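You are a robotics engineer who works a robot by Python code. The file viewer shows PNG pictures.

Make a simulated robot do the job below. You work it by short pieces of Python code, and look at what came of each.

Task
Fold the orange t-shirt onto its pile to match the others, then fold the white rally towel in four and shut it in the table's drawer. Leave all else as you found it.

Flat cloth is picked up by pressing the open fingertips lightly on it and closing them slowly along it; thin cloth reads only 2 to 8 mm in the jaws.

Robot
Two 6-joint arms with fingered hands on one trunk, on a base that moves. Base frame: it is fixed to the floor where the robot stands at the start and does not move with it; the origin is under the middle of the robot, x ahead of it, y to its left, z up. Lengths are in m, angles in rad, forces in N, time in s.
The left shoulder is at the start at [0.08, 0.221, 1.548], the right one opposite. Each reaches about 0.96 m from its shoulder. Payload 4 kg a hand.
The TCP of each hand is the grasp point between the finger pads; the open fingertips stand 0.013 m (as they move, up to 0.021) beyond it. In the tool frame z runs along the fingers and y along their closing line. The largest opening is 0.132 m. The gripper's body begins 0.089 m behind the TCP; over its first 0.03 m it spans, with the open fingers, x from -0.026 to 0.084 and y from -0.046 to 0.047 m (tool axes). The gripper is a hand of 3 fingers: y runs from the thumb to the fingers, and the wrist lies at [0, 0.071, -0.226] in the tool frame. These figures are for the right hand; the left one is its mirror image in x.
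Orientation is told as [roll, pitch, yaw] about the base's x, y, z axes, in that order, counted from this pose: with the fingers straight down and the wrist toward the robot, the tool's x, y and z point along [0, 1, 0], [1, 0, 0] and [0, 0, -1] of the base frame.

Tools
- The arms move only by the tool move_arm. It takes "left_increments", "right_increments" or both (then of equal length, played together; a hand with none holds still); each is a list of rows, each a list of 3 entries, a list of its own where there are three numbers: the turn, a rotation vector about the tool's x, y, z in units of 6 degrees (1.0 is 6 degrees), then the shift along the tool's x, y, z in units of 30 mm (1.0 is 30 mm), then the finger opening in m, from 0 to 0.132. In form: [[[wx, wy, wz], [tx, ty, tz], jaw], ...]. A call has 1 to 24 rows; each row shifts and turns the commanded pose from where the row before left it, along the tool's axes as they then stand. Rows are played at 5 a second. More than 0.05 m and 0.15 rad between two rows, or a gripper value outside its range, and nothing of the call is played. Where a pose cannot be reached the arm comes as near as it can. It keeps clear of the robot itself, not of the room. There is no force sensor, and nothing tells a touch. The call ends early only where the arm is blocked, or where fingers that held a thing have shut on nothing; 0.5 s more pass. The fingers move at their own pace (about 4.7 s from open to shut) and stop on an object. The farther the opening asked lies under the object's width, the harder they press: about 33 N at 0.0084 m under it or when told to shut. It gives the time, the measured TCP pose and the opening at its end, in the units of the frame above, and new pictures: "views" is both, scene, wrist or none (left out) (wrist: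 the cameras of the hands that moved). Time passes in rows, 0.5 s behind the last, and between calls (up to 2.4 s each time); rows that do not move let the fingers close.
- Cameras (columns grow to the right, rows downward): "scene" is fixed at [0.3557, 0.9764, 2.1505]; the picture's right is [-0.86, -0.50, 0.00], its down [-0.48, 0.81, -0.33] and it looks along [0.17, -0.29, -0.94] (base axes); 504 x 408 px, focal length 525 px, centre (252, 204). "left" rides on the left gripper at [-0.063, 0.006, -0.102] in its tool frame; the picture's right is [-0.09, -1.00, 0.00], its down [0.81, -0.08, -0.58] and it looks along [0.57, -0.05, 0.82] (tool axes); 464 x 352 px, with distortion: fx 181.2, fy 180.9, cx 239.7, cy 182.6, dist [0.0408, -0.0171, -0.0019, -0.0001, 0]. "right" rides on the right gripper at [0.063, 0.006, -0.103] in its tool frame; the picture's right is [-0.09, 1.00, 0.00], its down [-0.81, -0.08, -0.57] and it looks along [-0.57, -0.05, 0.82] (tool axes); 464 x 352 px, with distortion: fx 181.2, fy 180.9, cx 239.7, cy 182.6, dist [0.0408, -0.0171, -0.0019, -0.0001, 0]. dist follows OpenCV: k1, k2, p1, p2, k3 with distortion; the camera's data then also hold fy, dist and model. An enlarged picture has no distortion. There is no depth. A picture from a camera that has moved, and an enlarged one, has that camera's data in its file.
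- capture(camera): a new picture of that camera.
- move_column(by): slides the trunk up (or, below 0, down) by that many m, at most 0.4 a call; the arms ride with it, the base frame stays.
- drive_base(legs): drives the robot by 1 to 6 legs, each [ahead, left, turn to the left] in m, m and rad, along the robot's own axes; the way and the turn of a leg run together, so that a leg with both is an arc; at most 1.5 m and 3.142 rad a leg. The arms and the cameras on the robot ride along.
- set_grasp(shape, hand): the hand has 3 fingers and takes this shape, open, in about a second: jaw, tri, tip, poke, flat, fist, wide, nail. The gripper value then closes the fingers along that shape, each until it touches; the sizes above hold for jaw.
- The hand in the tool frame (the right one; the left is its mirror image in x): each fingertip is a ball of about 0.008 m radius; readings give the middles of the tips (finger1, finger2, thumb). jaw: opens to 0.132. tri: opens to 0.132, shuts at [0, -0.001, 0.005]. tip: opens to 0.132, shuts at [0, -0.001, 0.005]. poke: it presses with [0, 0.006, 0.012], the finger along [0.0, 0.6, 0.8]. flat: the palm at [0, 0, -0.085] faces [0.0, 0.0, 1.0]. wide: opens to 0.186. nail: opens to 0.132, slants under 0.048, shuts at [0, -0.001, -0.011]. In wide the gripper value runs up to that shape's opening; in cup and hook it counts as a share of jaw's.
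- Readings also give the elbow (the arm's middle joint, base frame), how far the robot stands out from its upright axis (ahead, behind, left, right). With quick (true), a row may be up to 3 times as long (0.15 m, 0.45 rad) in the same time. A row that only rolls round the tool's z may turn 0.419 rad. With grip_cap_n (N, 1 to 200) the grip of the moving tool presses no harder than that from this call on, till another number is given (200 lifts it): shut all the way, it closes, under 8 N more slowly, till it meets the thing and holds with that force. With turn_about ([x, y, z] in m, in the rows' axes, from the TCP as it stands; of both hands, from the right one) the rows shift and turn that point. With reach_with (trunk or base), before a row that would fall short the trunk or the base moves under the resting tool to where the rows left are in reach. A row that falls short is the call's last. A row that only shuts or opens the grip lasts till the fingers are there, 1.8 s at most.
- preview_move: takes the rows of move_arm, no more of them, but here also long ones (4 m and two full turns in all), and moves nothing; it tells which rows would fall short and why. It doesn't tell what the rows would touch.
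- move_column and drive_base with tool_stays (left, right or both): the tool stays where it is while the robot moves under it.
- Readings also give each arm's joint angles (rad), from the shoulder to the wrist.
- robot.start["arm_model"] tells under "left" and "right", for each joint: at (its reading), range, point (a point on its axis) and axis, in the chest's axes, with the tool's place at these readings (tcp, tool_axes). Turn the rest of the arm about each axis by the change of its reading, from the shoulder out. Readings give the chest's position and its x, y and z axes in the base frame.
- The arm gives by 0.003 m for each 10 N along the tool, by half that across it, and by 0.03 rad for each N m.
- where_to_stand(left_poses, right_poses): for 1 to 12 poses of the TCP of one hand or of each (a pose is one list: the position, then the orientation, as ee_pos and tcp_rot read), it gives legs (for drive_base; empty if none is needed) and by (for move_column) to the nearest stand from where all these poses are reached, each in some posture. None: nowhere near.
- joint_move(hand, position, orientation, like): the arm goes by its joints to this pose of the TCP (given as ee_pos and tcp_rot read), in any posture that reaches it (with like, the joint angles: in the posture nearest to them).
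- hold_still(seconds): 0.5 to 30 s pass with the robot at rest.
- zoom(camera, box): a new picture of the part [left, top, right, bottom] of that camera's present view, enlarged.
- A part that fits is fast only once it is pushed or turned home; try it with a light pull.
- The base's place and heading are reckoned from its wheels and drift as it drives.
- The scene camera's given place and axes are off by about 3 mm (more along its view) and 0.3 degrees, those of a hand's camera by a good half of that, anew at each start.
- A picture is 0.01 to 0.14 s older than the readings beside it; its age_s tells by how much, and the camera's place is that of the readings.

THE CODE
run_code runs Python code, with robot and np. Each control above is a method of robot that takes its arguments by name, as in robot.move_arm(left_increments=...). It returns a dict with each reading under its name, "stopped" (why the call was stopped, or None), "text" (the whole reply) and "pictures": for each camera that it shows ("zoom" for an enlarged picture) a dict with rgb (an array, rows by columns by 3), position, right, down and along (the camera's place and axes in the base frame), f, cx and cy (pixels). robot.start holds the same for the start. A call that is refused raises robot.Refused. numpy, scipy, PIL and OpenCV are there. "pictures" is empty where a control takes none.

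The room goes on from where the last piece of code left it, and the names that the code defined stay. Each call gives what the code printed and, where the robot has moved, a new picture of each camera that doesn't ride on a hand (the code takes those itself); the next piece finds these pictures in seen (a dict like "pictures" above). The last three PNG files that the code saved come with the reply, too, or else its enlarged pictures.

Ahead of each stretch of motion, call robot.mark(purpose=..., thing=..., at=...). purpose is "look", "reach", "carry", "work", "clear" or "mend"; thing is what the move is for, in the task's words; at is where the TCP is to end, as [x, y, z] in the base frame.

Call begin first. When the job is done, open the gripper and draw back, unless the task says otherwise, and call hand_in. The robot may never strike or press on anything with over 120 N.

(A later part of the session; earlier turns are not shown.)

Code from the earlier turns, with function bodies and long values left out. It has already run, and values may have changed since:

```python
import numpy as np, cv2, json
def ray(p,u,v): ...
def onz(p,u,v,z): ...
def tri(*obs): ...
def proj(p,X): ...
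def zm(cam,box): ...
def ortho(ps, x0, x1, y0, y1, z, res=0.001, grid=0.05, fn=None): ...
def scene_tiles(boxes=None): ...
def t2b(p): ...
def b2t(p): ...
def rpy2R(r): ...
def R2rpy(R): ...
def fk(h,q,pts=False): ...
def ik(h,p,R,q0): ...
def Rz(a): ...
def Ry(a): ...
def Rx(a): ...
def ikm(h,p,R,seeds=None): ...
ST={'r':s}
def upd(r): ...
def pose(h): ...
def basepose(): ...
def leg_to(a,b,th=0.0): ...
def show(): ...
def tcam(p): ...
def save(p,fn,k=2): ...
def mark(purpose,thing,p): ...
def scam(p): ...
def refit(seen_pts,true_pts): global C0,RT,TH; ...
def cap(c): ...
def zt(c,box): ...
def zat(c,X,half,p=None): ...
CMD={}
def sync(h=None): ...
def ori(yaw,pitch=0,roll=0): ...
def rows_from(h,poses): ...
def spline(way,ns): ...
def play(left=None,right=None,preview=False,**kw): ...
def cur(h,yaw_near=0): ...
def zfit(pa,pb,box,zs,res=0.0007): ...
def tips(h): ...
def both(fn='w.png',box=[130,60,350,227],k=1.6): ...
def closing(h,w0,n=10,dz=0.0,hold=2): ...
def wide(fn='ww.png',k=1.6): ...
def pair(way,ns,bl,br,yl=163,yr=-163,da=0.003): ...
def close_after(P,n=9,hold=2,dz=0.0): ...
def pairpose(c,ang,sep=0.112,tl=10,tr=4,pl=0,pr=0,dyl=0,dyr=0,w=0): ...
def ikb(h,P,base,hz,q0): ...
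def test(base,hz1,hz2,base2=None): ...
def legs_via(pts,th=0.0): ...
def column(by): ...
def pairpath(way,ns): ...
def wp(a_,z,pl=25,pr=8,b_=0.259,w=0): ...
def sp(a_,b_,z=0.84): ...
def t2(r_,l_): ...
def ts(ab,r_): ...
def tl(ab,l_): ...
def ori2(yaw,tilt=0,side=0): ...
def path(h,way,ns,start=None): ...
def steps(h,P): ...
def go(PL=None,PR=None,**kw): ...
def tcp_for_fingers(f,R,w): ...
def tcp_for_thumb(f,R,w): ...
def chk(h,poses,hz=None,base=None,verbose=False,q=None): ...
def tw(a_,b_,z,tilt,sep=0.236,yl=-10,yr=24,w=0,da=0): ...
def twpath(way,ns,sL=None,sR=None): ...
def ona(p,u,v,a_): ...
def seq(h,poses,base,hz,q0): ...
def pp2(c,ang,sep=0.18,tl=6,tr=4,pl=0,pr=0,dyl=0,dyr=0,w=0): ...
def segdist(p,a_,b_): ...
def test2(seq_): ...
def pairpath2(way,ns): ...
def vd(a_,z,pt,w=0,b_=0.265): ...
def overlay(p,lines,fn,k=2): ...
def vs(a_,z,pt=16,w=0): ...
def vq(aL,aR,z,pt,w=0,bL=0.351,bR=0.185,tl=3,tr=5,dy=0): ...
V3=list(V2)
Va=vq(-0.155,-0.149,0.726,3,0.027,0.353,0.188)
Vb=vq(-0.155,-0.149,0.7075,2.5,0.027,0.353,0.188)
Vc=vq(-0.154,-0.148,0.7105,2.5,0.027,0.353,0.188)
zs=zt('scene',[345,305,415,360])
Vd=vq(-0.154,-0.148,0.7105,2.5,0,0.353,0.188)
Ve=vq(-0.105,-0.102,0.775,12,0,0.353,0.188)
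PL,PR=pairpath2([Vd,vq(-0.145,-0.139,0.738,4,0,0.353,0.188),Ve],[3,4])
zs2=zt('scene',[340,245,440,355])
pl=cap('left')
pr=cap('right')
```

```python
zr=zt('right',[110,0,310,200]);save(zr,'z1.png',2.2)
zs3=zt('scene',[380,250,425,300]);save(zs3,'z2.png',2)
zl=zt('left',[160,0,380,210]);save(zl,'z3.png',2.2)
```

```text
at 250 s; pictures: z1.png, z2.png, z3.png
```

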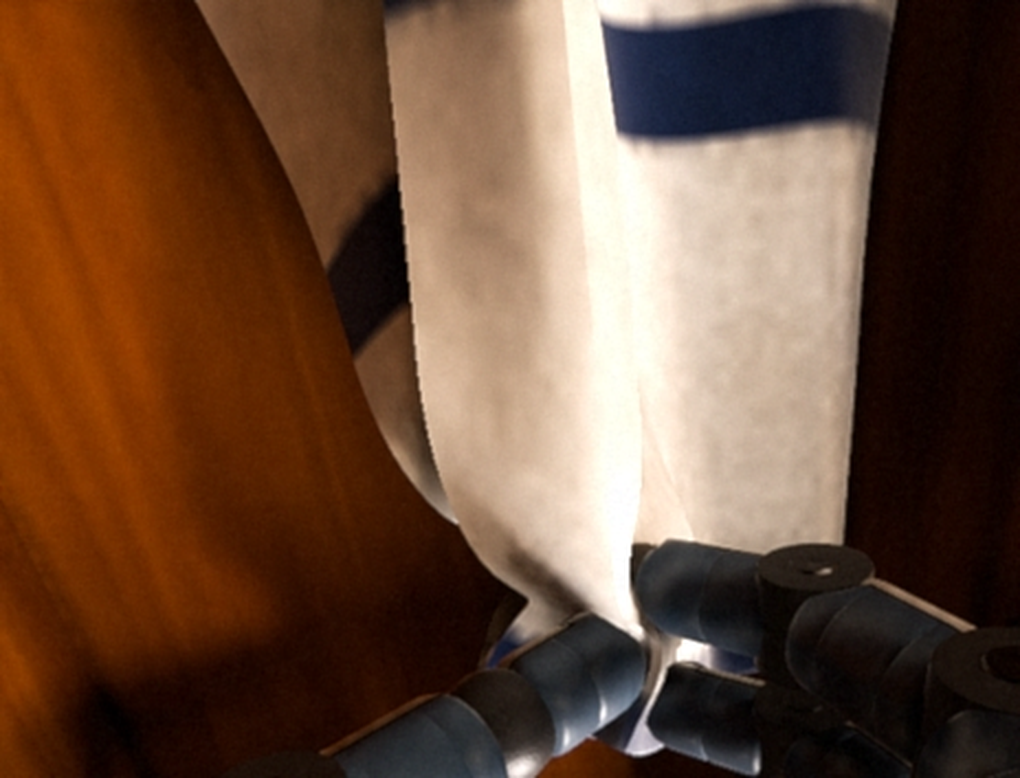

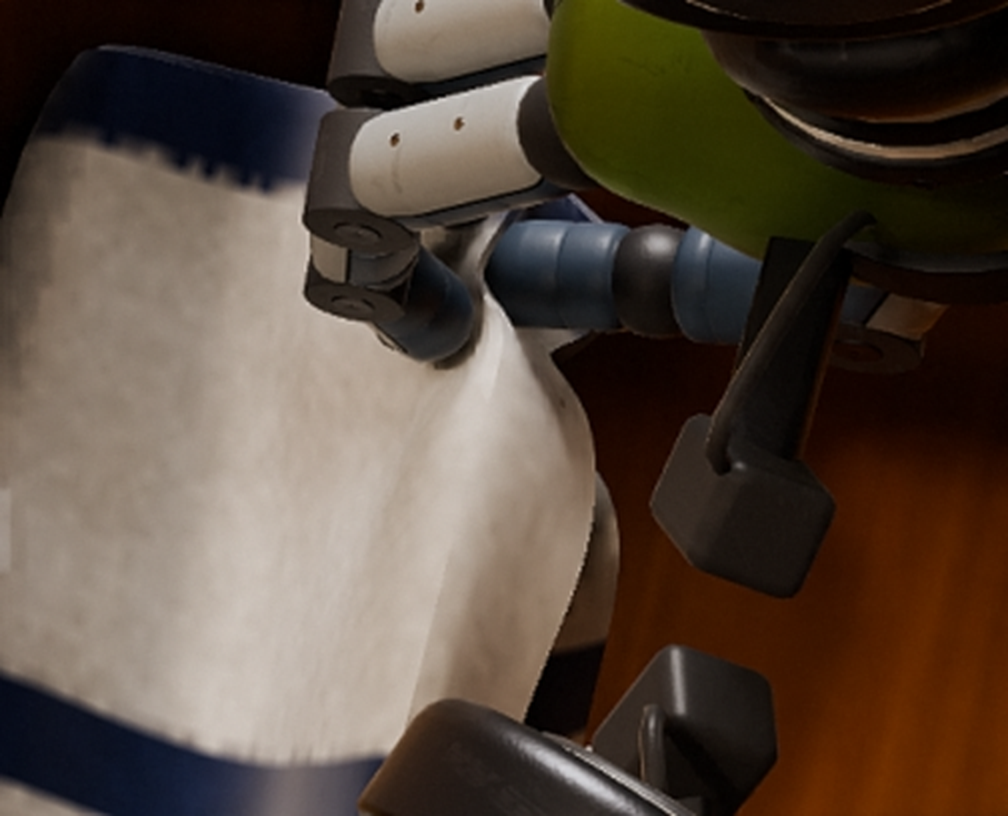

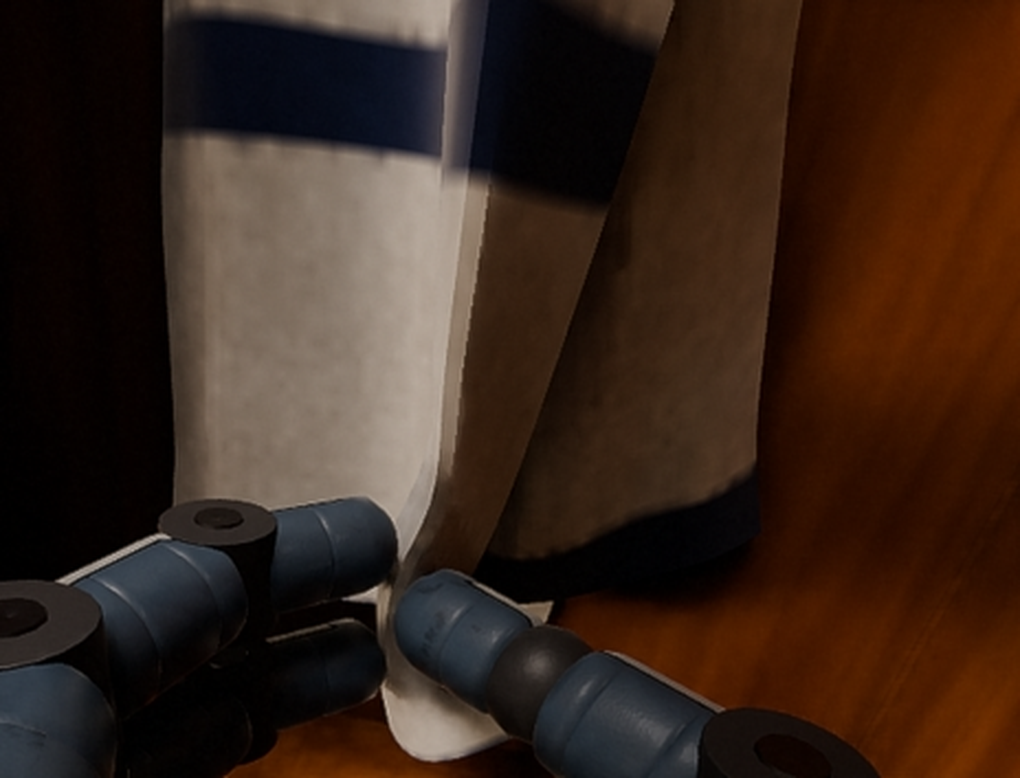

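```python
zrc=dict(zr);zrc['position']=np.array(zr['position'])-[0.003,0.002,0]
for z_ in (zr,zrc):
    print(tri((z_,353/2.2,357/2.2),(zs3,606/2,642/2)),tri((z_,330/2.2,275/2.2),(zs3,588/2,735/2)))
for z in (0.70,0.71,0.72,0.73,0.74,0.75):
    print(z,'band corner',onz(zl,760/2.2,540/2.2,z),'edge top',onz(zl,803/2.2,0,z),'white corner',onz(zl,552/2.2,605/2.2,z),'R edge',onz(zr,195/2.2,0,z))
print('scene lower corner',onz(zs2,497/2,737/2,0.698))
print(proj(zl,np.array([onz(zs2,497/2,737/2,0.698)]))*2.2)
```

```text
(array([-0.138,  0.238,  0.751]), [0.0023399277217057168, 0.0023399277217057437]) (array([-0.142,  0.25 ,  0.734]), [0.003023806162926943, 0.0030238061629269124])
(array([-0.142,  0.235,  0.739]), [0.0013533166401122538, 0.0013533166401122783]) (array([-0.145,  0.248,  0.725]), [0.0018934571232878774, 0.001893457123287842])
0.7 band corner [-0.18   0.348  0.7  ] edge top [-0.151  0.251  0.7  ] white corner [-0.135  0.376  0.7  ] R edge [-0.155  0.292  0.7  ]
0.71 band corner [-0.177  0.345  0.71 ] edge top [-0.15   0.253  0.71 ] white corner [-0.134  0.371  0.71 ] R edge [-0.153  0.289  0.71 ]
0.72 band corner [-0.174  0.342  0.72 ] edge top [-0.148  0.256  0.72 ] white corner [-0.133  0.367  0.72 ] R edge [-0.151  0.287  0.72 ]
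0.73 band corner [-0.17   0.339  0.73 ] edge top [-0.146  0.258  0.73 ] white corner [-0.132  0.362  0.73 ] R edge [-0.149  0.284  0.73 ]
0.74 band corner [-0.167  0.336  0.74 ] edge top [-0.144  0.261  0.74 ] white corner [-0.131  0.358  0.74 ] R edge [-0.147  0.281  0.74 ]
0.75 band corner [-0.163  0.333  0.75 ] edge top [-0.143  0.263  0.75 ] white corner [-0.13   0.353  0.75 ] R edge [-0.145  0.278  0.75 ]
scene lower corner [-0.135  0.386  0.698]
[[543.183 635.596]]
at 250 s; pictures: none, as the robot has not moved
```

```python
print(ST['r']['left_fingertips'],ST['r']['right_fingertips'])
def vq2(aL,aR,zL,zR,pt,wL=0,wR=0,bL=0.353,bR=0.188):
    l,r_=pp2(vq(aL,aR,0,pt,0,bL,bR)[:3],*vq(aL,aR,0,pt,0,bL,bR)[3:])
    return (l[0]+[0,0,zL],l[1],wL),(r_[0]+[0,0,zR],r_[1],wR)
def two(way,ns):return path('left',[w[0] for w in way],ns),path('right',[w[1] for w in way],ns)
PL,PR=two([vq2(-0.135,-0.136,0.762,0.742,6,bL=0.351),vq2(-0.142,-0.148,0.75,0.719,3,bL=0.350)],[4,4])
mark('mend','white rally towel',PR[-1][0])
go(PL,PR)
zs2=zt('scene',[340,245,440,355]);save(zs2,'z2.png',2)
pl=cap('left');pr=cap('right')
save(np.hstack([pl['rgb'],pr['rgb']]),'z3.png',1.6)
zl=zt('left',[160,0,380,230]);save(zl,'z1.png',2.2)
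```

```text
[[-0.0116, 0.0092, 0.0032], [0.012, 0.009, 0.0014], [0.0, -0.0076, 0.0]] [[0.0126, 0.0077, 0.0034], [-0.0117, 0.0078, 0.002], [0.0003, -0.0064, -0.0012]]
left at [-0.141  0.35   0.749] err mm [ 1.417  0.32  -0.7  ] rot err deg [-0.212 -0.086  0.008] w 0.0136
right at [-0.146  0.189  0.72 ] err mm [1.821 1.091 0.8  ] rot err deg [-0.19  -0.087  0.124] w 0.0138
t 251.6 chest 1.5371 ["left joints allow a turn about the tool's z of: [3.316, -2.443]", "right joints allow a turn about the tool's z of: [2.443, -3.142]"]
at 252 s; pictures: scene, z2.png, z3.png, z1.png
```

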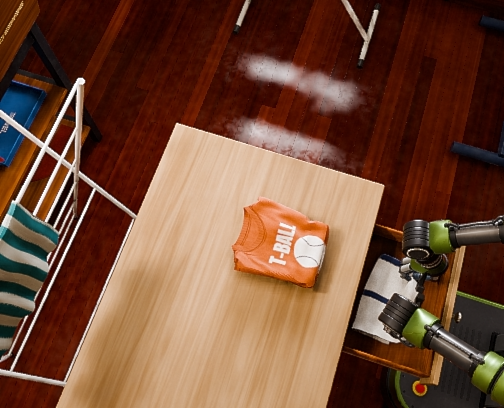

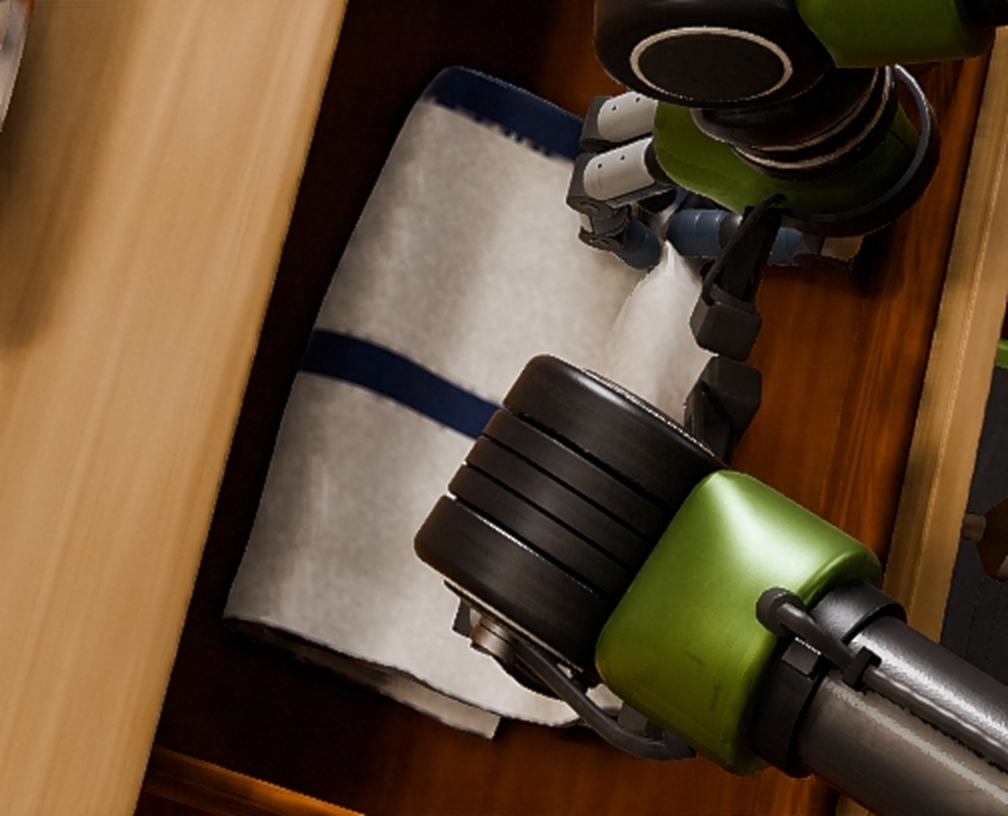

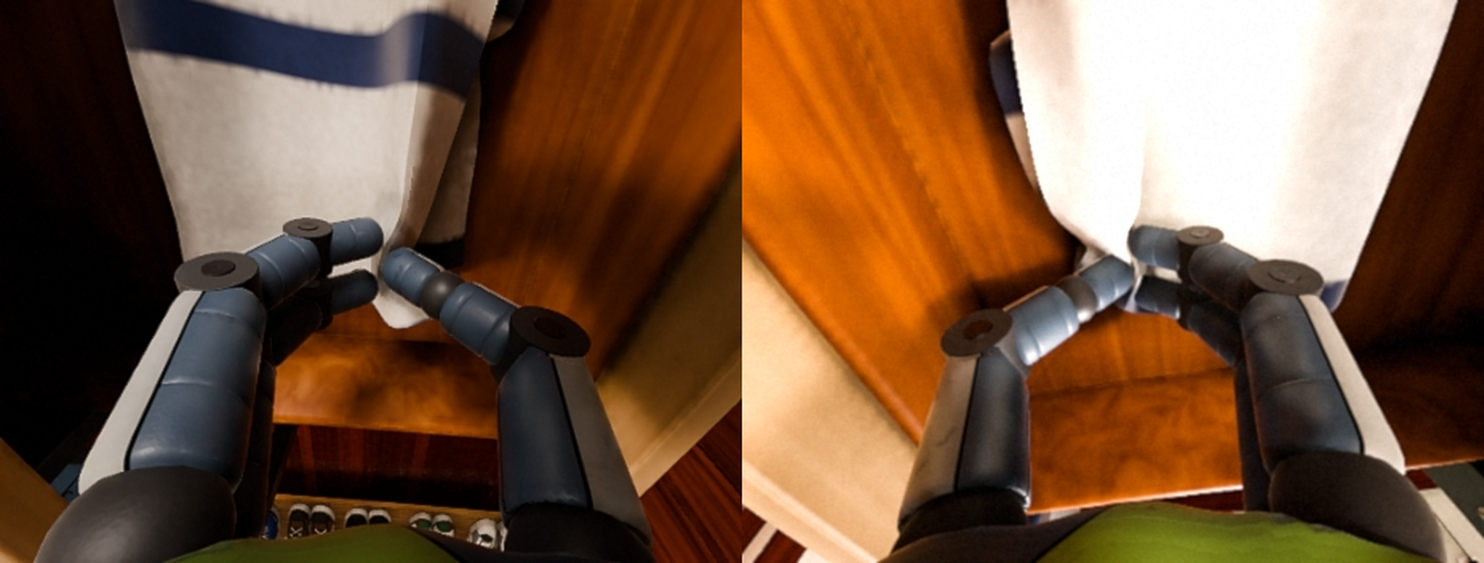

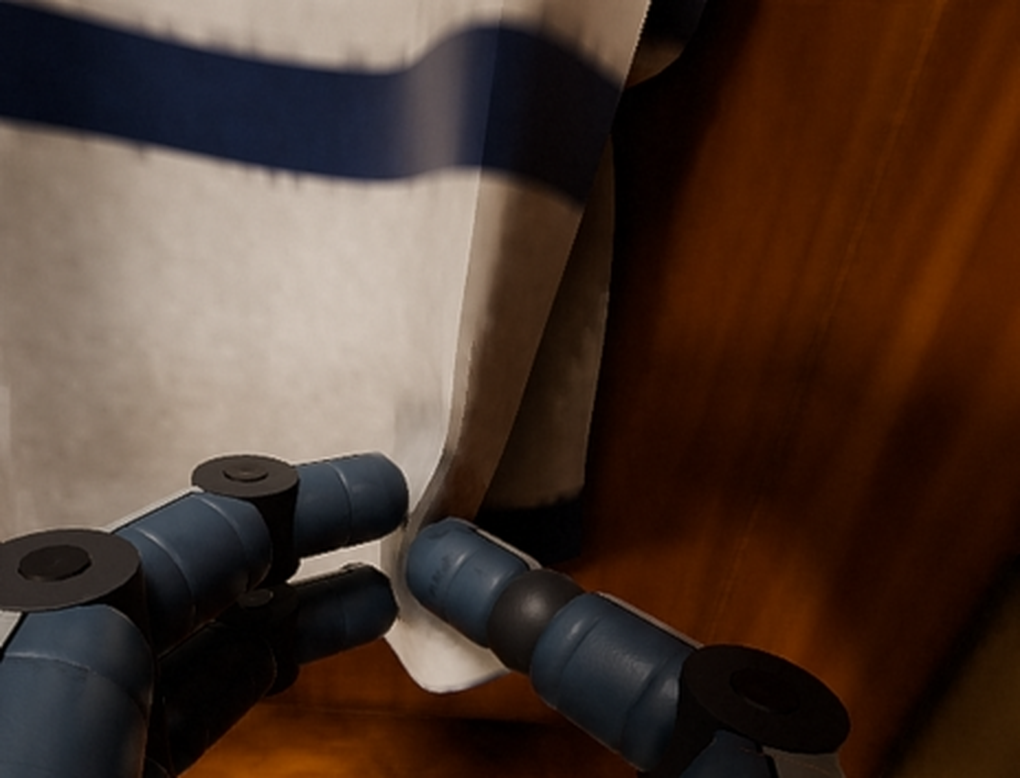

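```python
for z in (0.70,0.705):print(onz(zl,580/2.2,556/2.2,z),onz(zl,584/2.2,490/2.2,z),onz(zl,612/2.2,150/2.2,z))
zl2=zt('left',[240,0,380,100]);save(zl2,'z1.png',2)
zr=zt('right',[120,0,260,170]);save(zr,'z2.png',2.2)
```

```text
[-0.186  0.366  0.7  ] [-0.183  0.348  0.7  ] [-0.174  0.278  0.7  ]
[-0.184  0.364  0.705] [-0.182  0.346  0.705] [-0.173  0.278  0.705]
at 252 s; pictures: z1.png, z2.png
```

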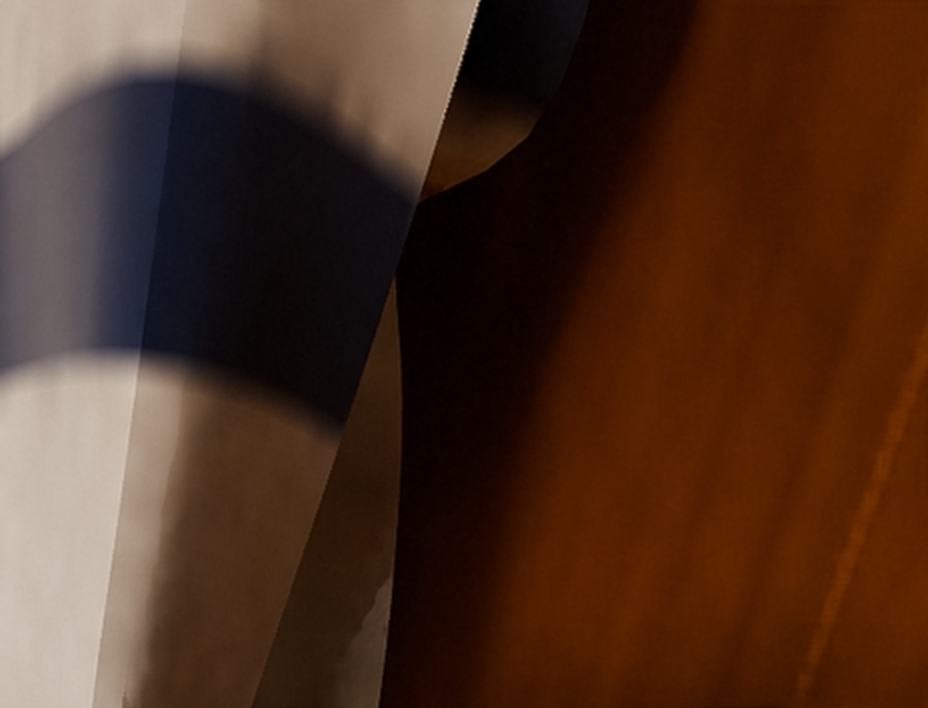

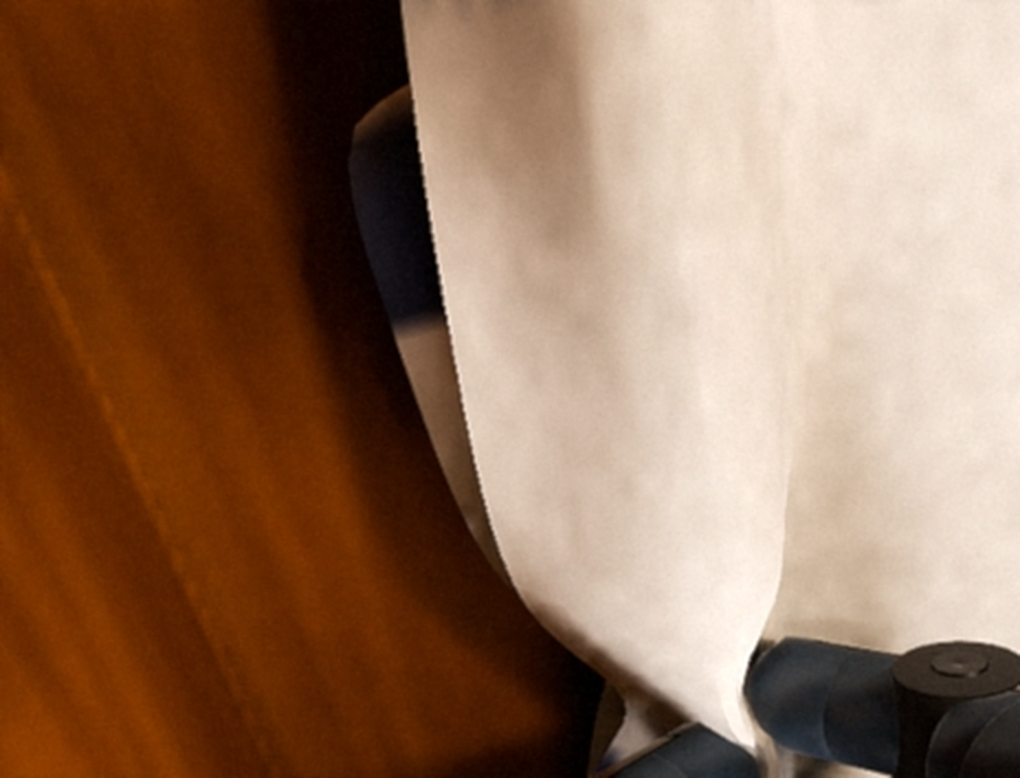

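```python
PL,PR=two([vq2(-0.151,-0.148,0.728,0.718,3,bL=0.333),vq2(-0.152,-0.148,0.7115,0.717,2.5,bL=0.331),vq2(-0.152,-0.148,0.711,0.717,2.5,bL=0.353),vq2(-0.150,-0.148,0.735,0.717,2.5,bL=0.352)],[3,3,5,3])
mark('mend','white rally towel',PL[-1][0])
go(PL,PR)
zl=zt('left',[160,0,380,230]);save(zl,'z1.png',2.2)
pl=cap('left');pr=cap('right')
save(np.hstack([pl['rgb'],pr['rgb']]),'z3.png',1.6)
zs=zt('scene',[350,305,420,360]);save(zs,'z2.png',2)
```

```text
left at [-0.149  0.353  0.734] err mm [ 1.447  0.688 -0.7  ] rot err deg [ 0.079 -0.077  0.182] w 0.0136
right at [-0.146  0.189  0.718] err mm [1.649 1.233 0.9  ] rot err deg [-0.017  0.093  0.293] w 0.0138
t 254.9 chest 1.537 ["left joints allow a turn about the tool's z of: [3.316, -2.443]", "right joints allow a turn about the tool's z of: [2.618, -3.142]"]
at 255 s; pictures: scene, z1.png, z3.png, z2.png
```

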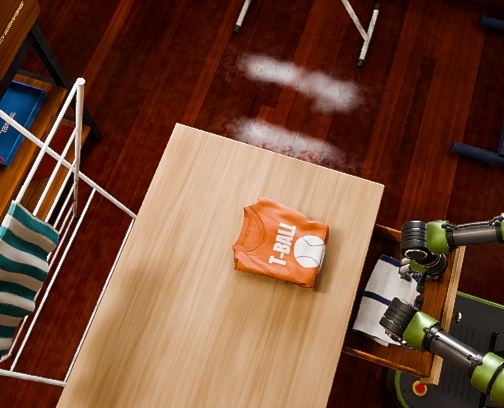

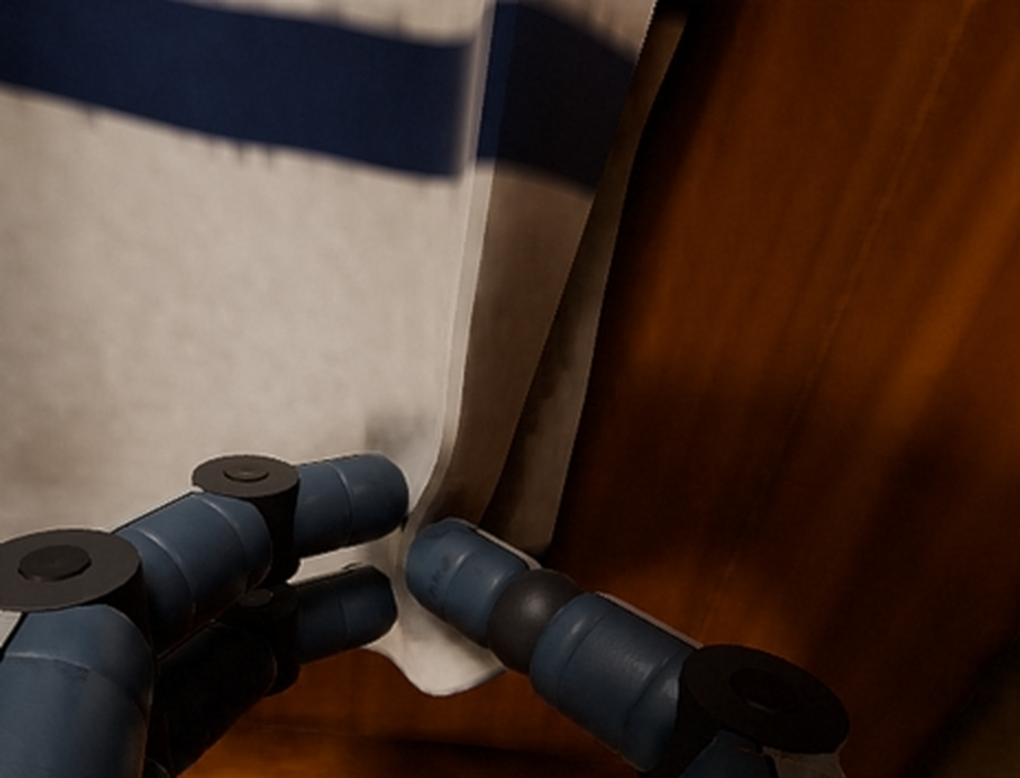

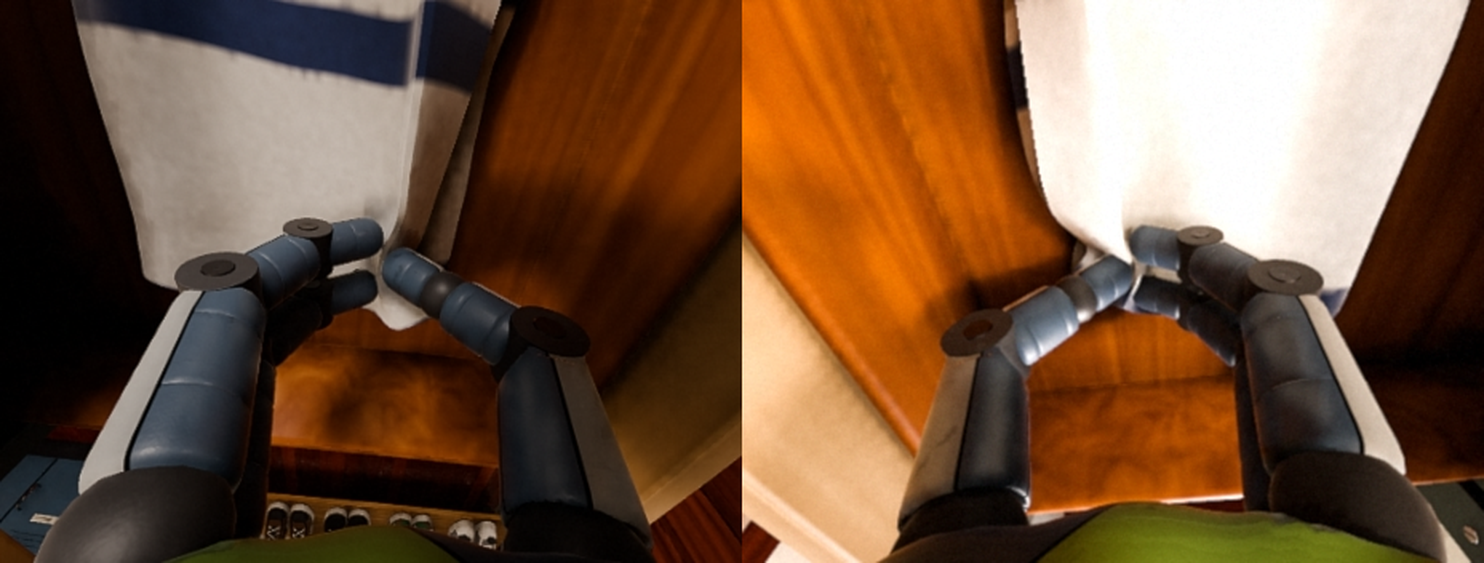

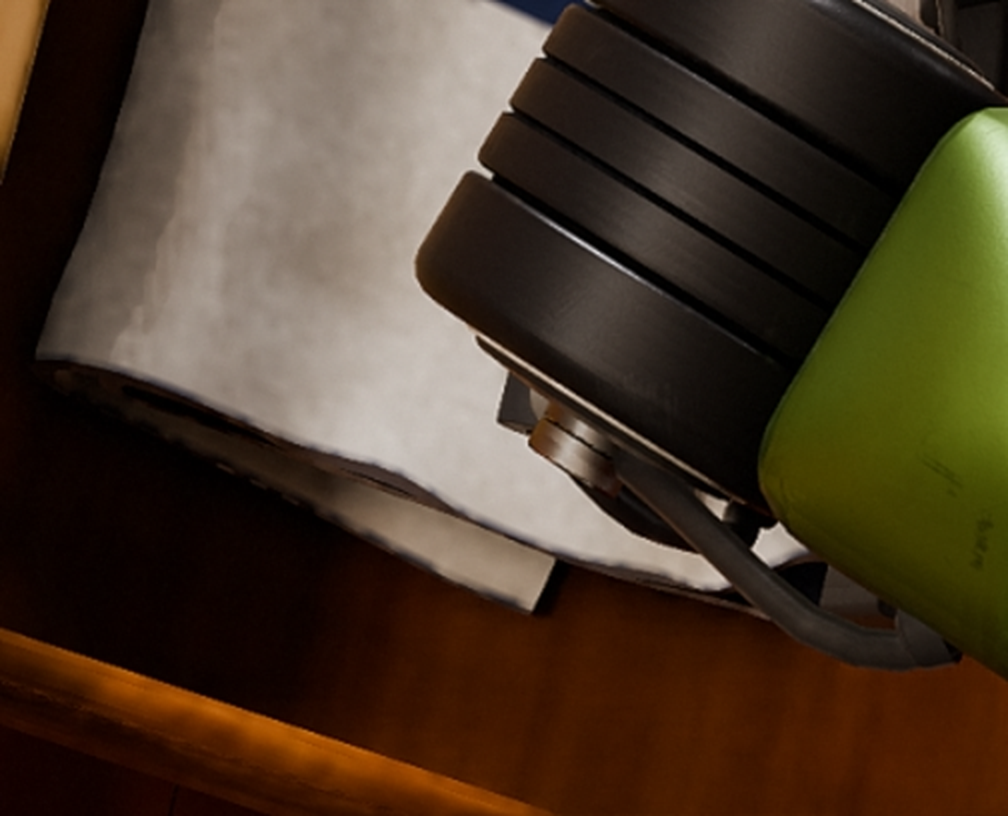

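```python
print('L2 edge',[onz(zl,u/2.2,v/2.2,0.702) for u,v in [(548,553),(580,400),(610,260)]],'lower corner',onz(zs,535/2,613/2,0.698),onz(zs,556/2,560/2,0.70))
w=vq2(-0.149,-0.148,0.735,0.717,4,wL=0.034,bL=0.353)
PL=path('left',[w[0]],[6],start=[CMD['left'][0],CMD['left'][1],0.012])
go(PL,None)
print(tips('left'))
zl=zt('left',[160,0,380,230]);save(zl,'z1.png',2.2)
zs=zt('scene',[350,305,420,360]);save(zs,'z2.png',2)
```

```text
L2 edge [array([-0.182,  0.359,  0.702]), array([-0.18 ,  0.323,  0.702]), array([-0.179,  0.297,  0.702])] lower corner [-0.131  0.394  0.698] [-0.132  0.384  0.7  ]
left at [-0.148  0.354  0.734] err mm [ 1.491  1.088 -0.9  ] rot err deg [0.077 0.104 0.134] w 0.0326
t 256.5 chest 1.5371 ["left joints allow a turn about the tool's z of: [3.316, -2.443]"]
[[-0.122  0.343  0.731]
 [-0.123  0.366  0.728]
 [-0.174  0.353  0.728]]
at 256 s; pictures: scene, z1.png, z2.png
```

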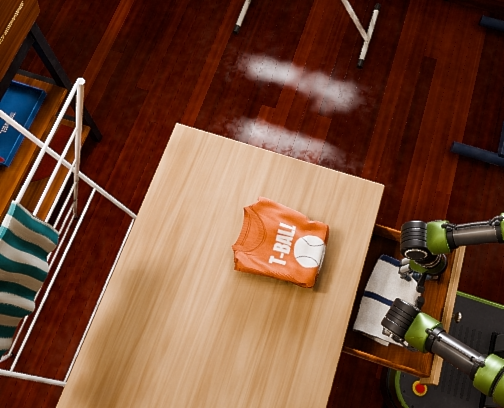

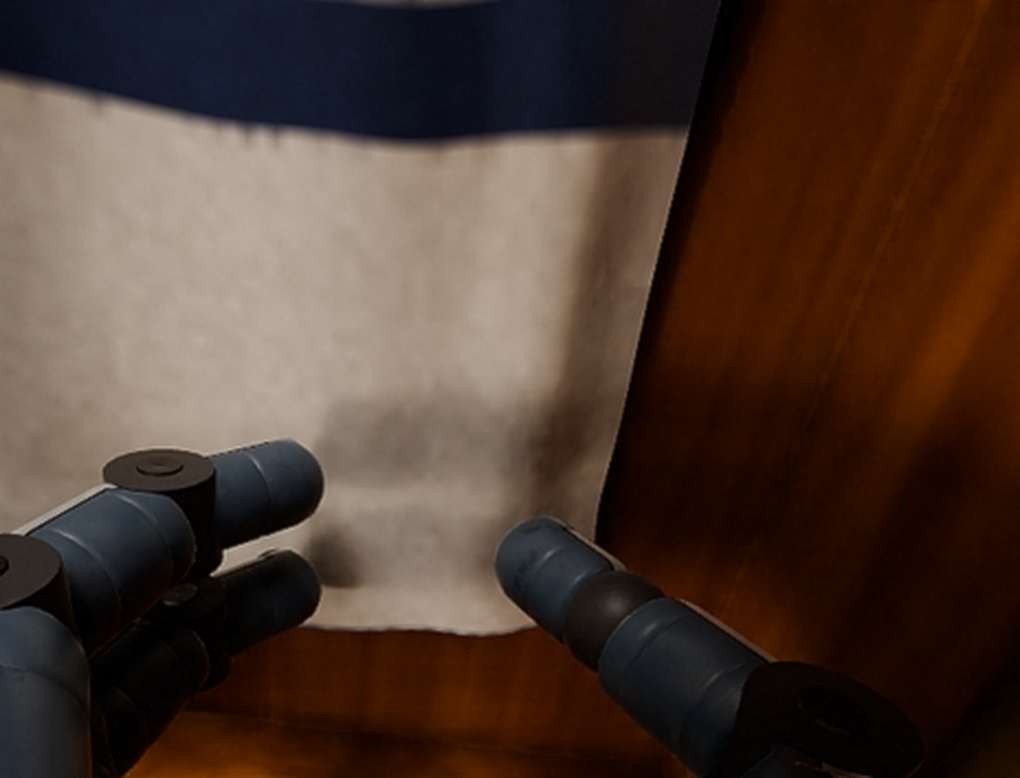

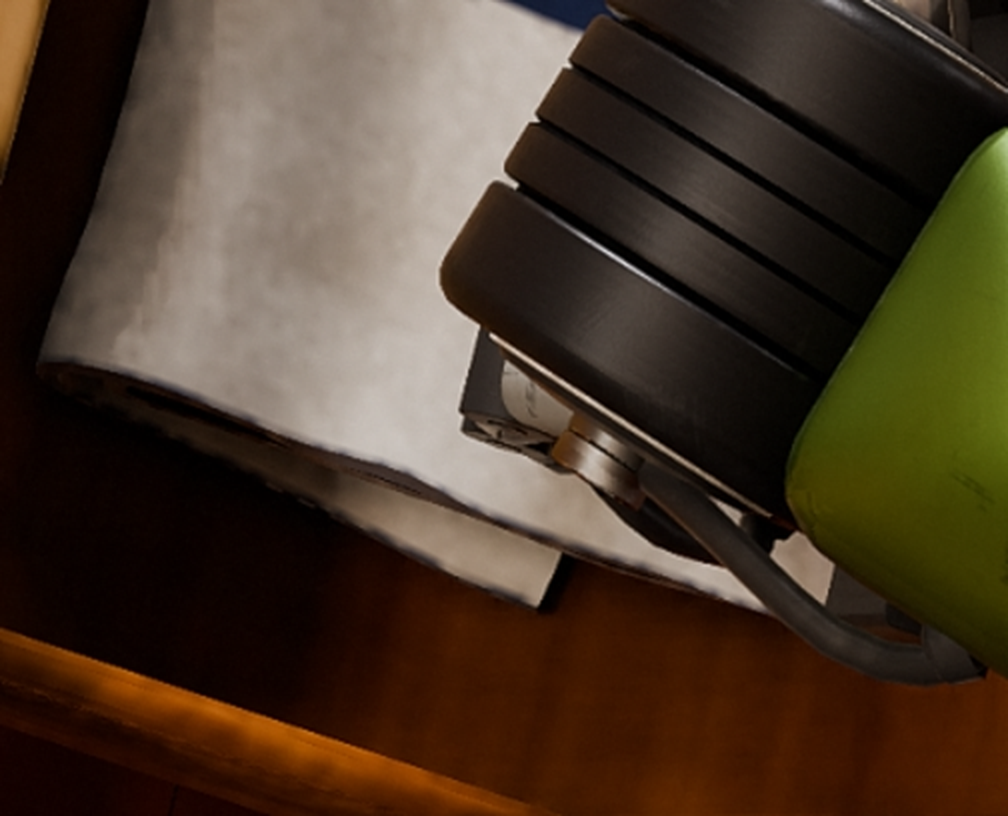

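```python
print([onz(zl,u/2.2,v/2.2,0.707) for u,v in [(597,535),(640,340),(500,634)]])
w1=vq2(-0.148,-0.148,0.720,0.717,5,wL=0.034,bL=0.349)[0];w2=vq2(-0.148,-0.148,0.7105,0.717,5.5,wL=0.034,bL=0.349)[0]
PL=path('left',[w1,w2],[2,3])
go(close_after(PL,n=9,hold=2),None)
print(tips('left'),ST['r']['left_fingertips'])
zl=zt('left',[160,0,380,230]);save(zl,'z1.png',2.2)
zs=zt('scene',[350,305,420,360]);save(zs,'z2.png',2)
```

```text
[array([-0.189,  0.352,  0.707]), array([-0.186,  0.311,  0.707]), array([-0.172,  0.382,  0.707])]
left at [-0.143  0.349  0.714] err mm [4.552 0.036 3.2  ] rot err deg [ 0.077 -0.688 -0.031] w 0.0182
t 260.1 chest 1.5371 ["left joints allow a turn about the tool's z of: [3.491, -2.443]"]
[[-0.132  0.337  0.713]
 [-0.13   0.361  0.711]
 [-0.151  0.349  0.714]] [[-0.0119, 0.0117, 0.0029], [0.0125, 0.0132, 0.0033], [0.0001, -0.0077, -0.0013]]
at 260 s; pictures: scene, z1.png, z2.png
```

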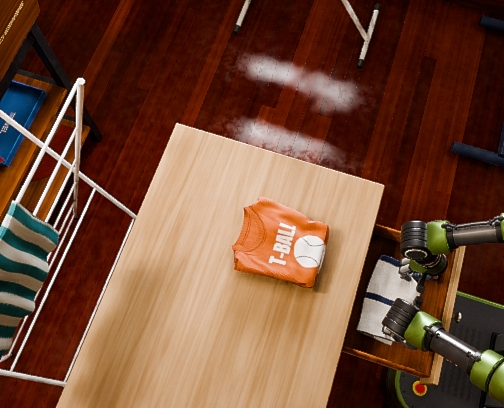

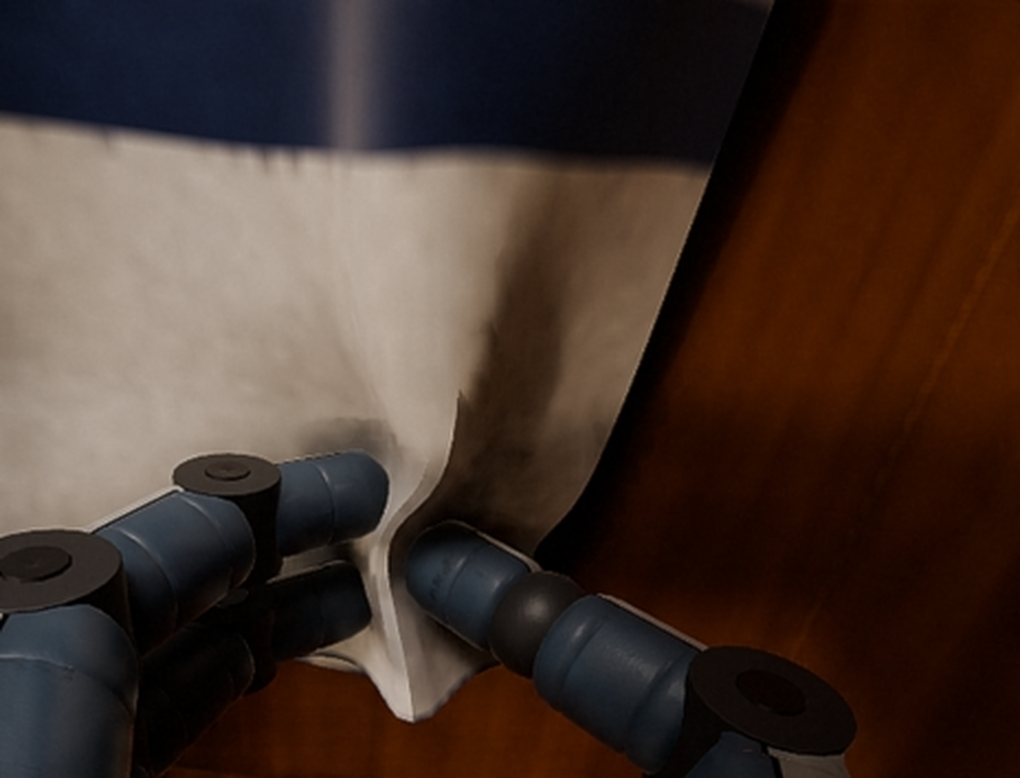

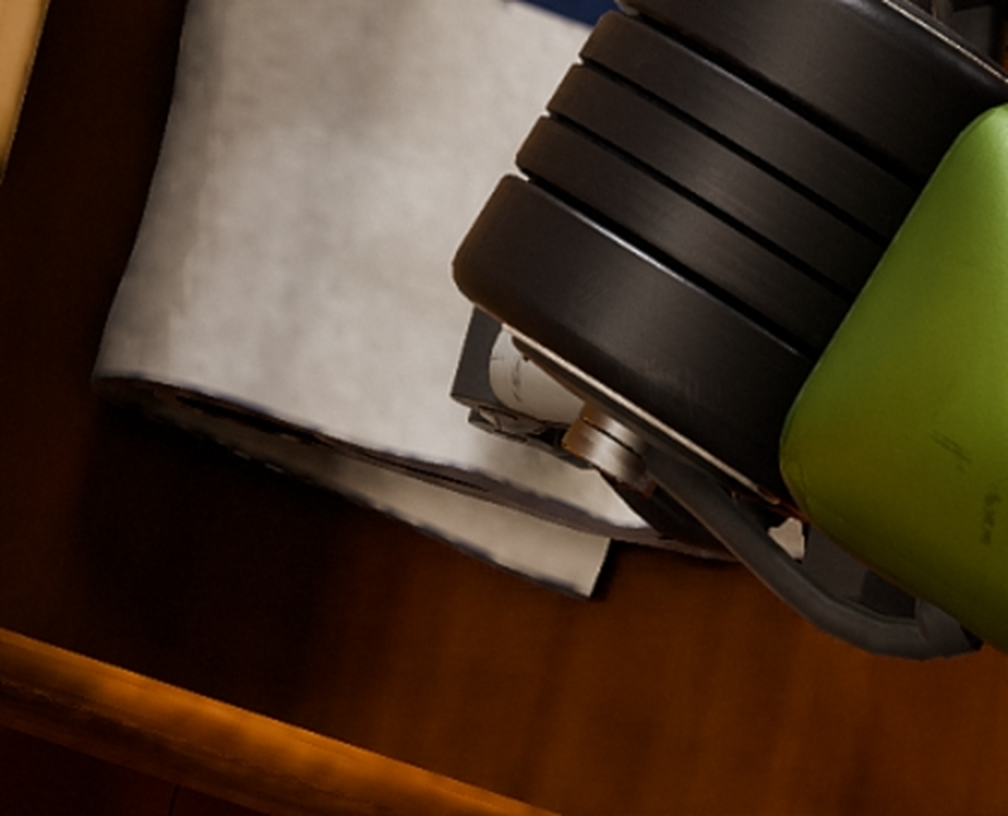

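```python
PL,PR=two([vq2(-0.142,-0.144,0.738,0.742,6,bL=0.349),vq2(-0.125,-0.127,0.785,0.792,10,bL=0.349)],[3,4])
mark('mend','white rally towel',PR[-1][0])
go(PL,PR)
zs2=zt('scene',[340,245,440,355]);save(zs2,'z2.png',2)
pl=cap('left');pr=cap('right')
save(np.hstack([pl['rgb'],pr['rgb']]),'z3.png',1.6)
```

```text
left at [-0.123  0.349  0.785] err mm [ 1.775  0.462 -0.4  ] rot err deg [ 0.02  -0.027  0.103] w 0.0152
right at [-0.125  0.188  0.791] err mm [ 1.522  0.482 -0.8  ] rot err deg [0.101 0.316 0.231] w 0.0136
t 262.1 chest 1.537 ["left joints allow a turn about the tool's z of: [3.316, -2.443]", "right joints allow a turn about the tool's z of: [2.443, -3.142]"]
at 262 s; pictures: scene, z2.png, z3.png
```

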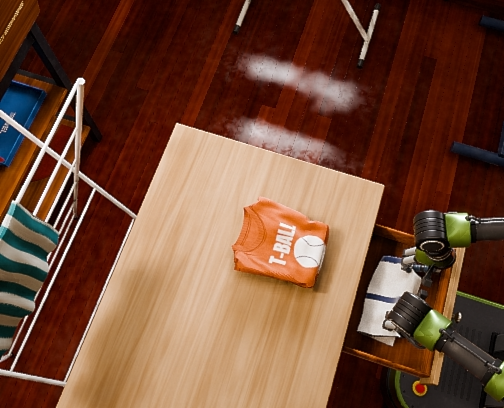

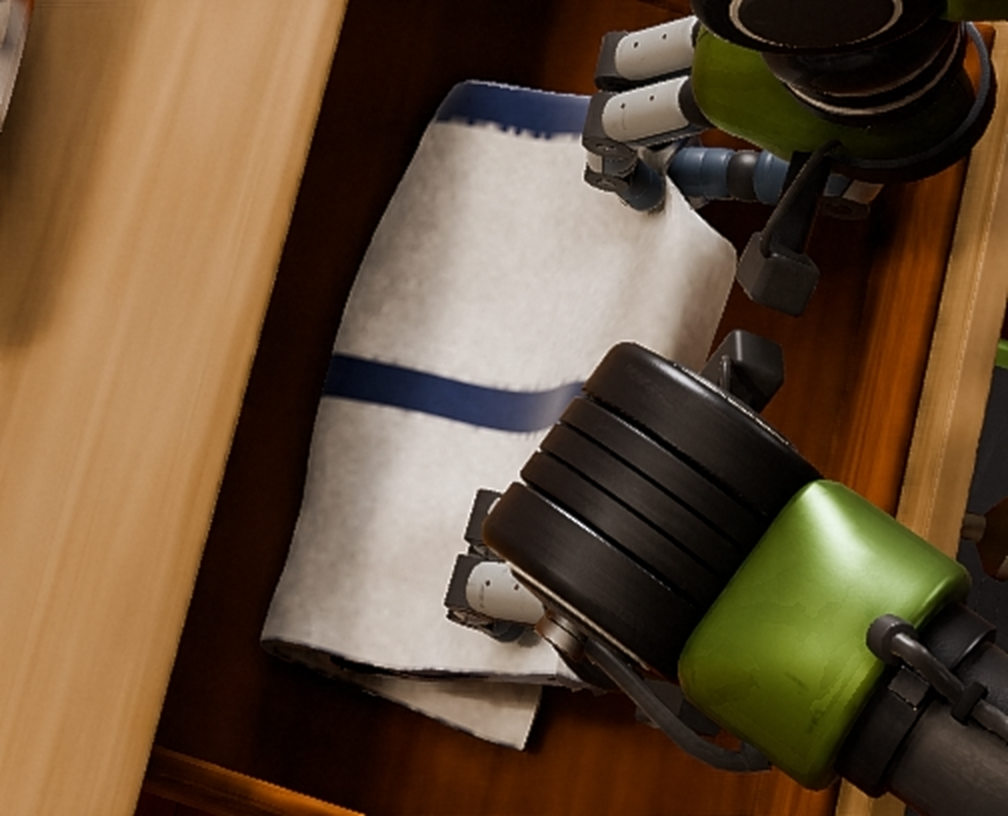

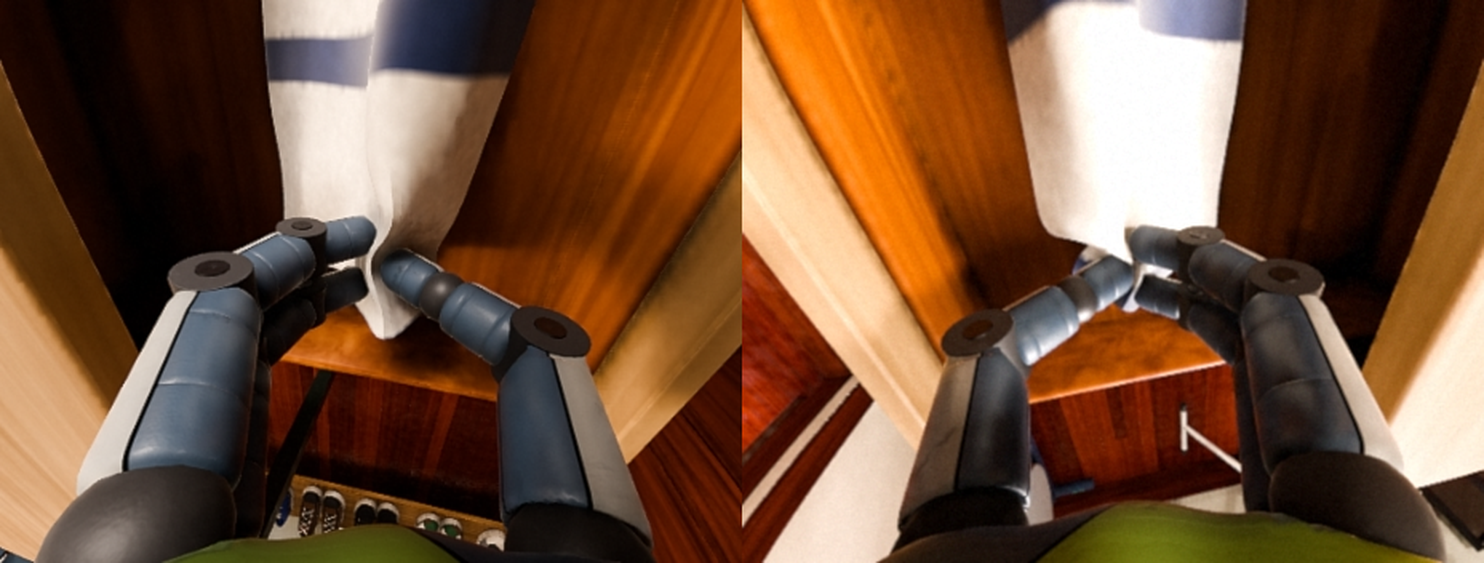

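```python
PL,PR=two([vq2(-0.09,-0.092,0.814,0.826,20,bL=0.349),vq2(-0.05,-0.052,0.82,0.834,26,bL=0.349)],[4,5])
chk('left',PL);chk('right',PR)
mark('work','white rally towel',PR[-1][0])
go(PL,PR)
print(tips('left'),tips('right'))
zs2=zt('scene',[340,245,440,355]);save(zs2,'z2.png',2)
pl=cap('left');pr=cap('right')
save(np.hstack([pl['rgb'],pr['rgb']]),'z3.png',1.6)
```

```text
left hz None max err 0.0000 min margin 0.30 last q [-0.408  0.051  0.     1.298  0.131 -1.563  0.347]
right hz None max err 0.0000 min margin 0.25 last q [-0.273 -0.019  0.     1.42   0.134 -1.62   0.234]
left at [-0.049  0.35   0.819] err mm [ 1.429  0.951 -0.8  ] rot err deg [0.02  0.102 0.223] w 0.014
right at [-0.05   0.189  0.834] err mm [ 1.754  1.247 -0.4  ] rot err deg [-0.014 -0.012  0.322] w 0.0132
t 264.4 chest 1.537 ["left joints allow a turn about the tool's z of: [3.491, -2.443]", "right joints allow a turn about the tool's z of: [2.618, -3.316]"]
[[-0.036  0.337  0.822]
 [-0.035  0.361  0.82 ]
 [-0.055  0.351  0.817]] [[-0.042  0.202  0.835]
 [-0.042  0.177  0.834]
 [-0.058  0.189  0.831]]
at 264 s; pictures: scene, z2.png, z3.png
```

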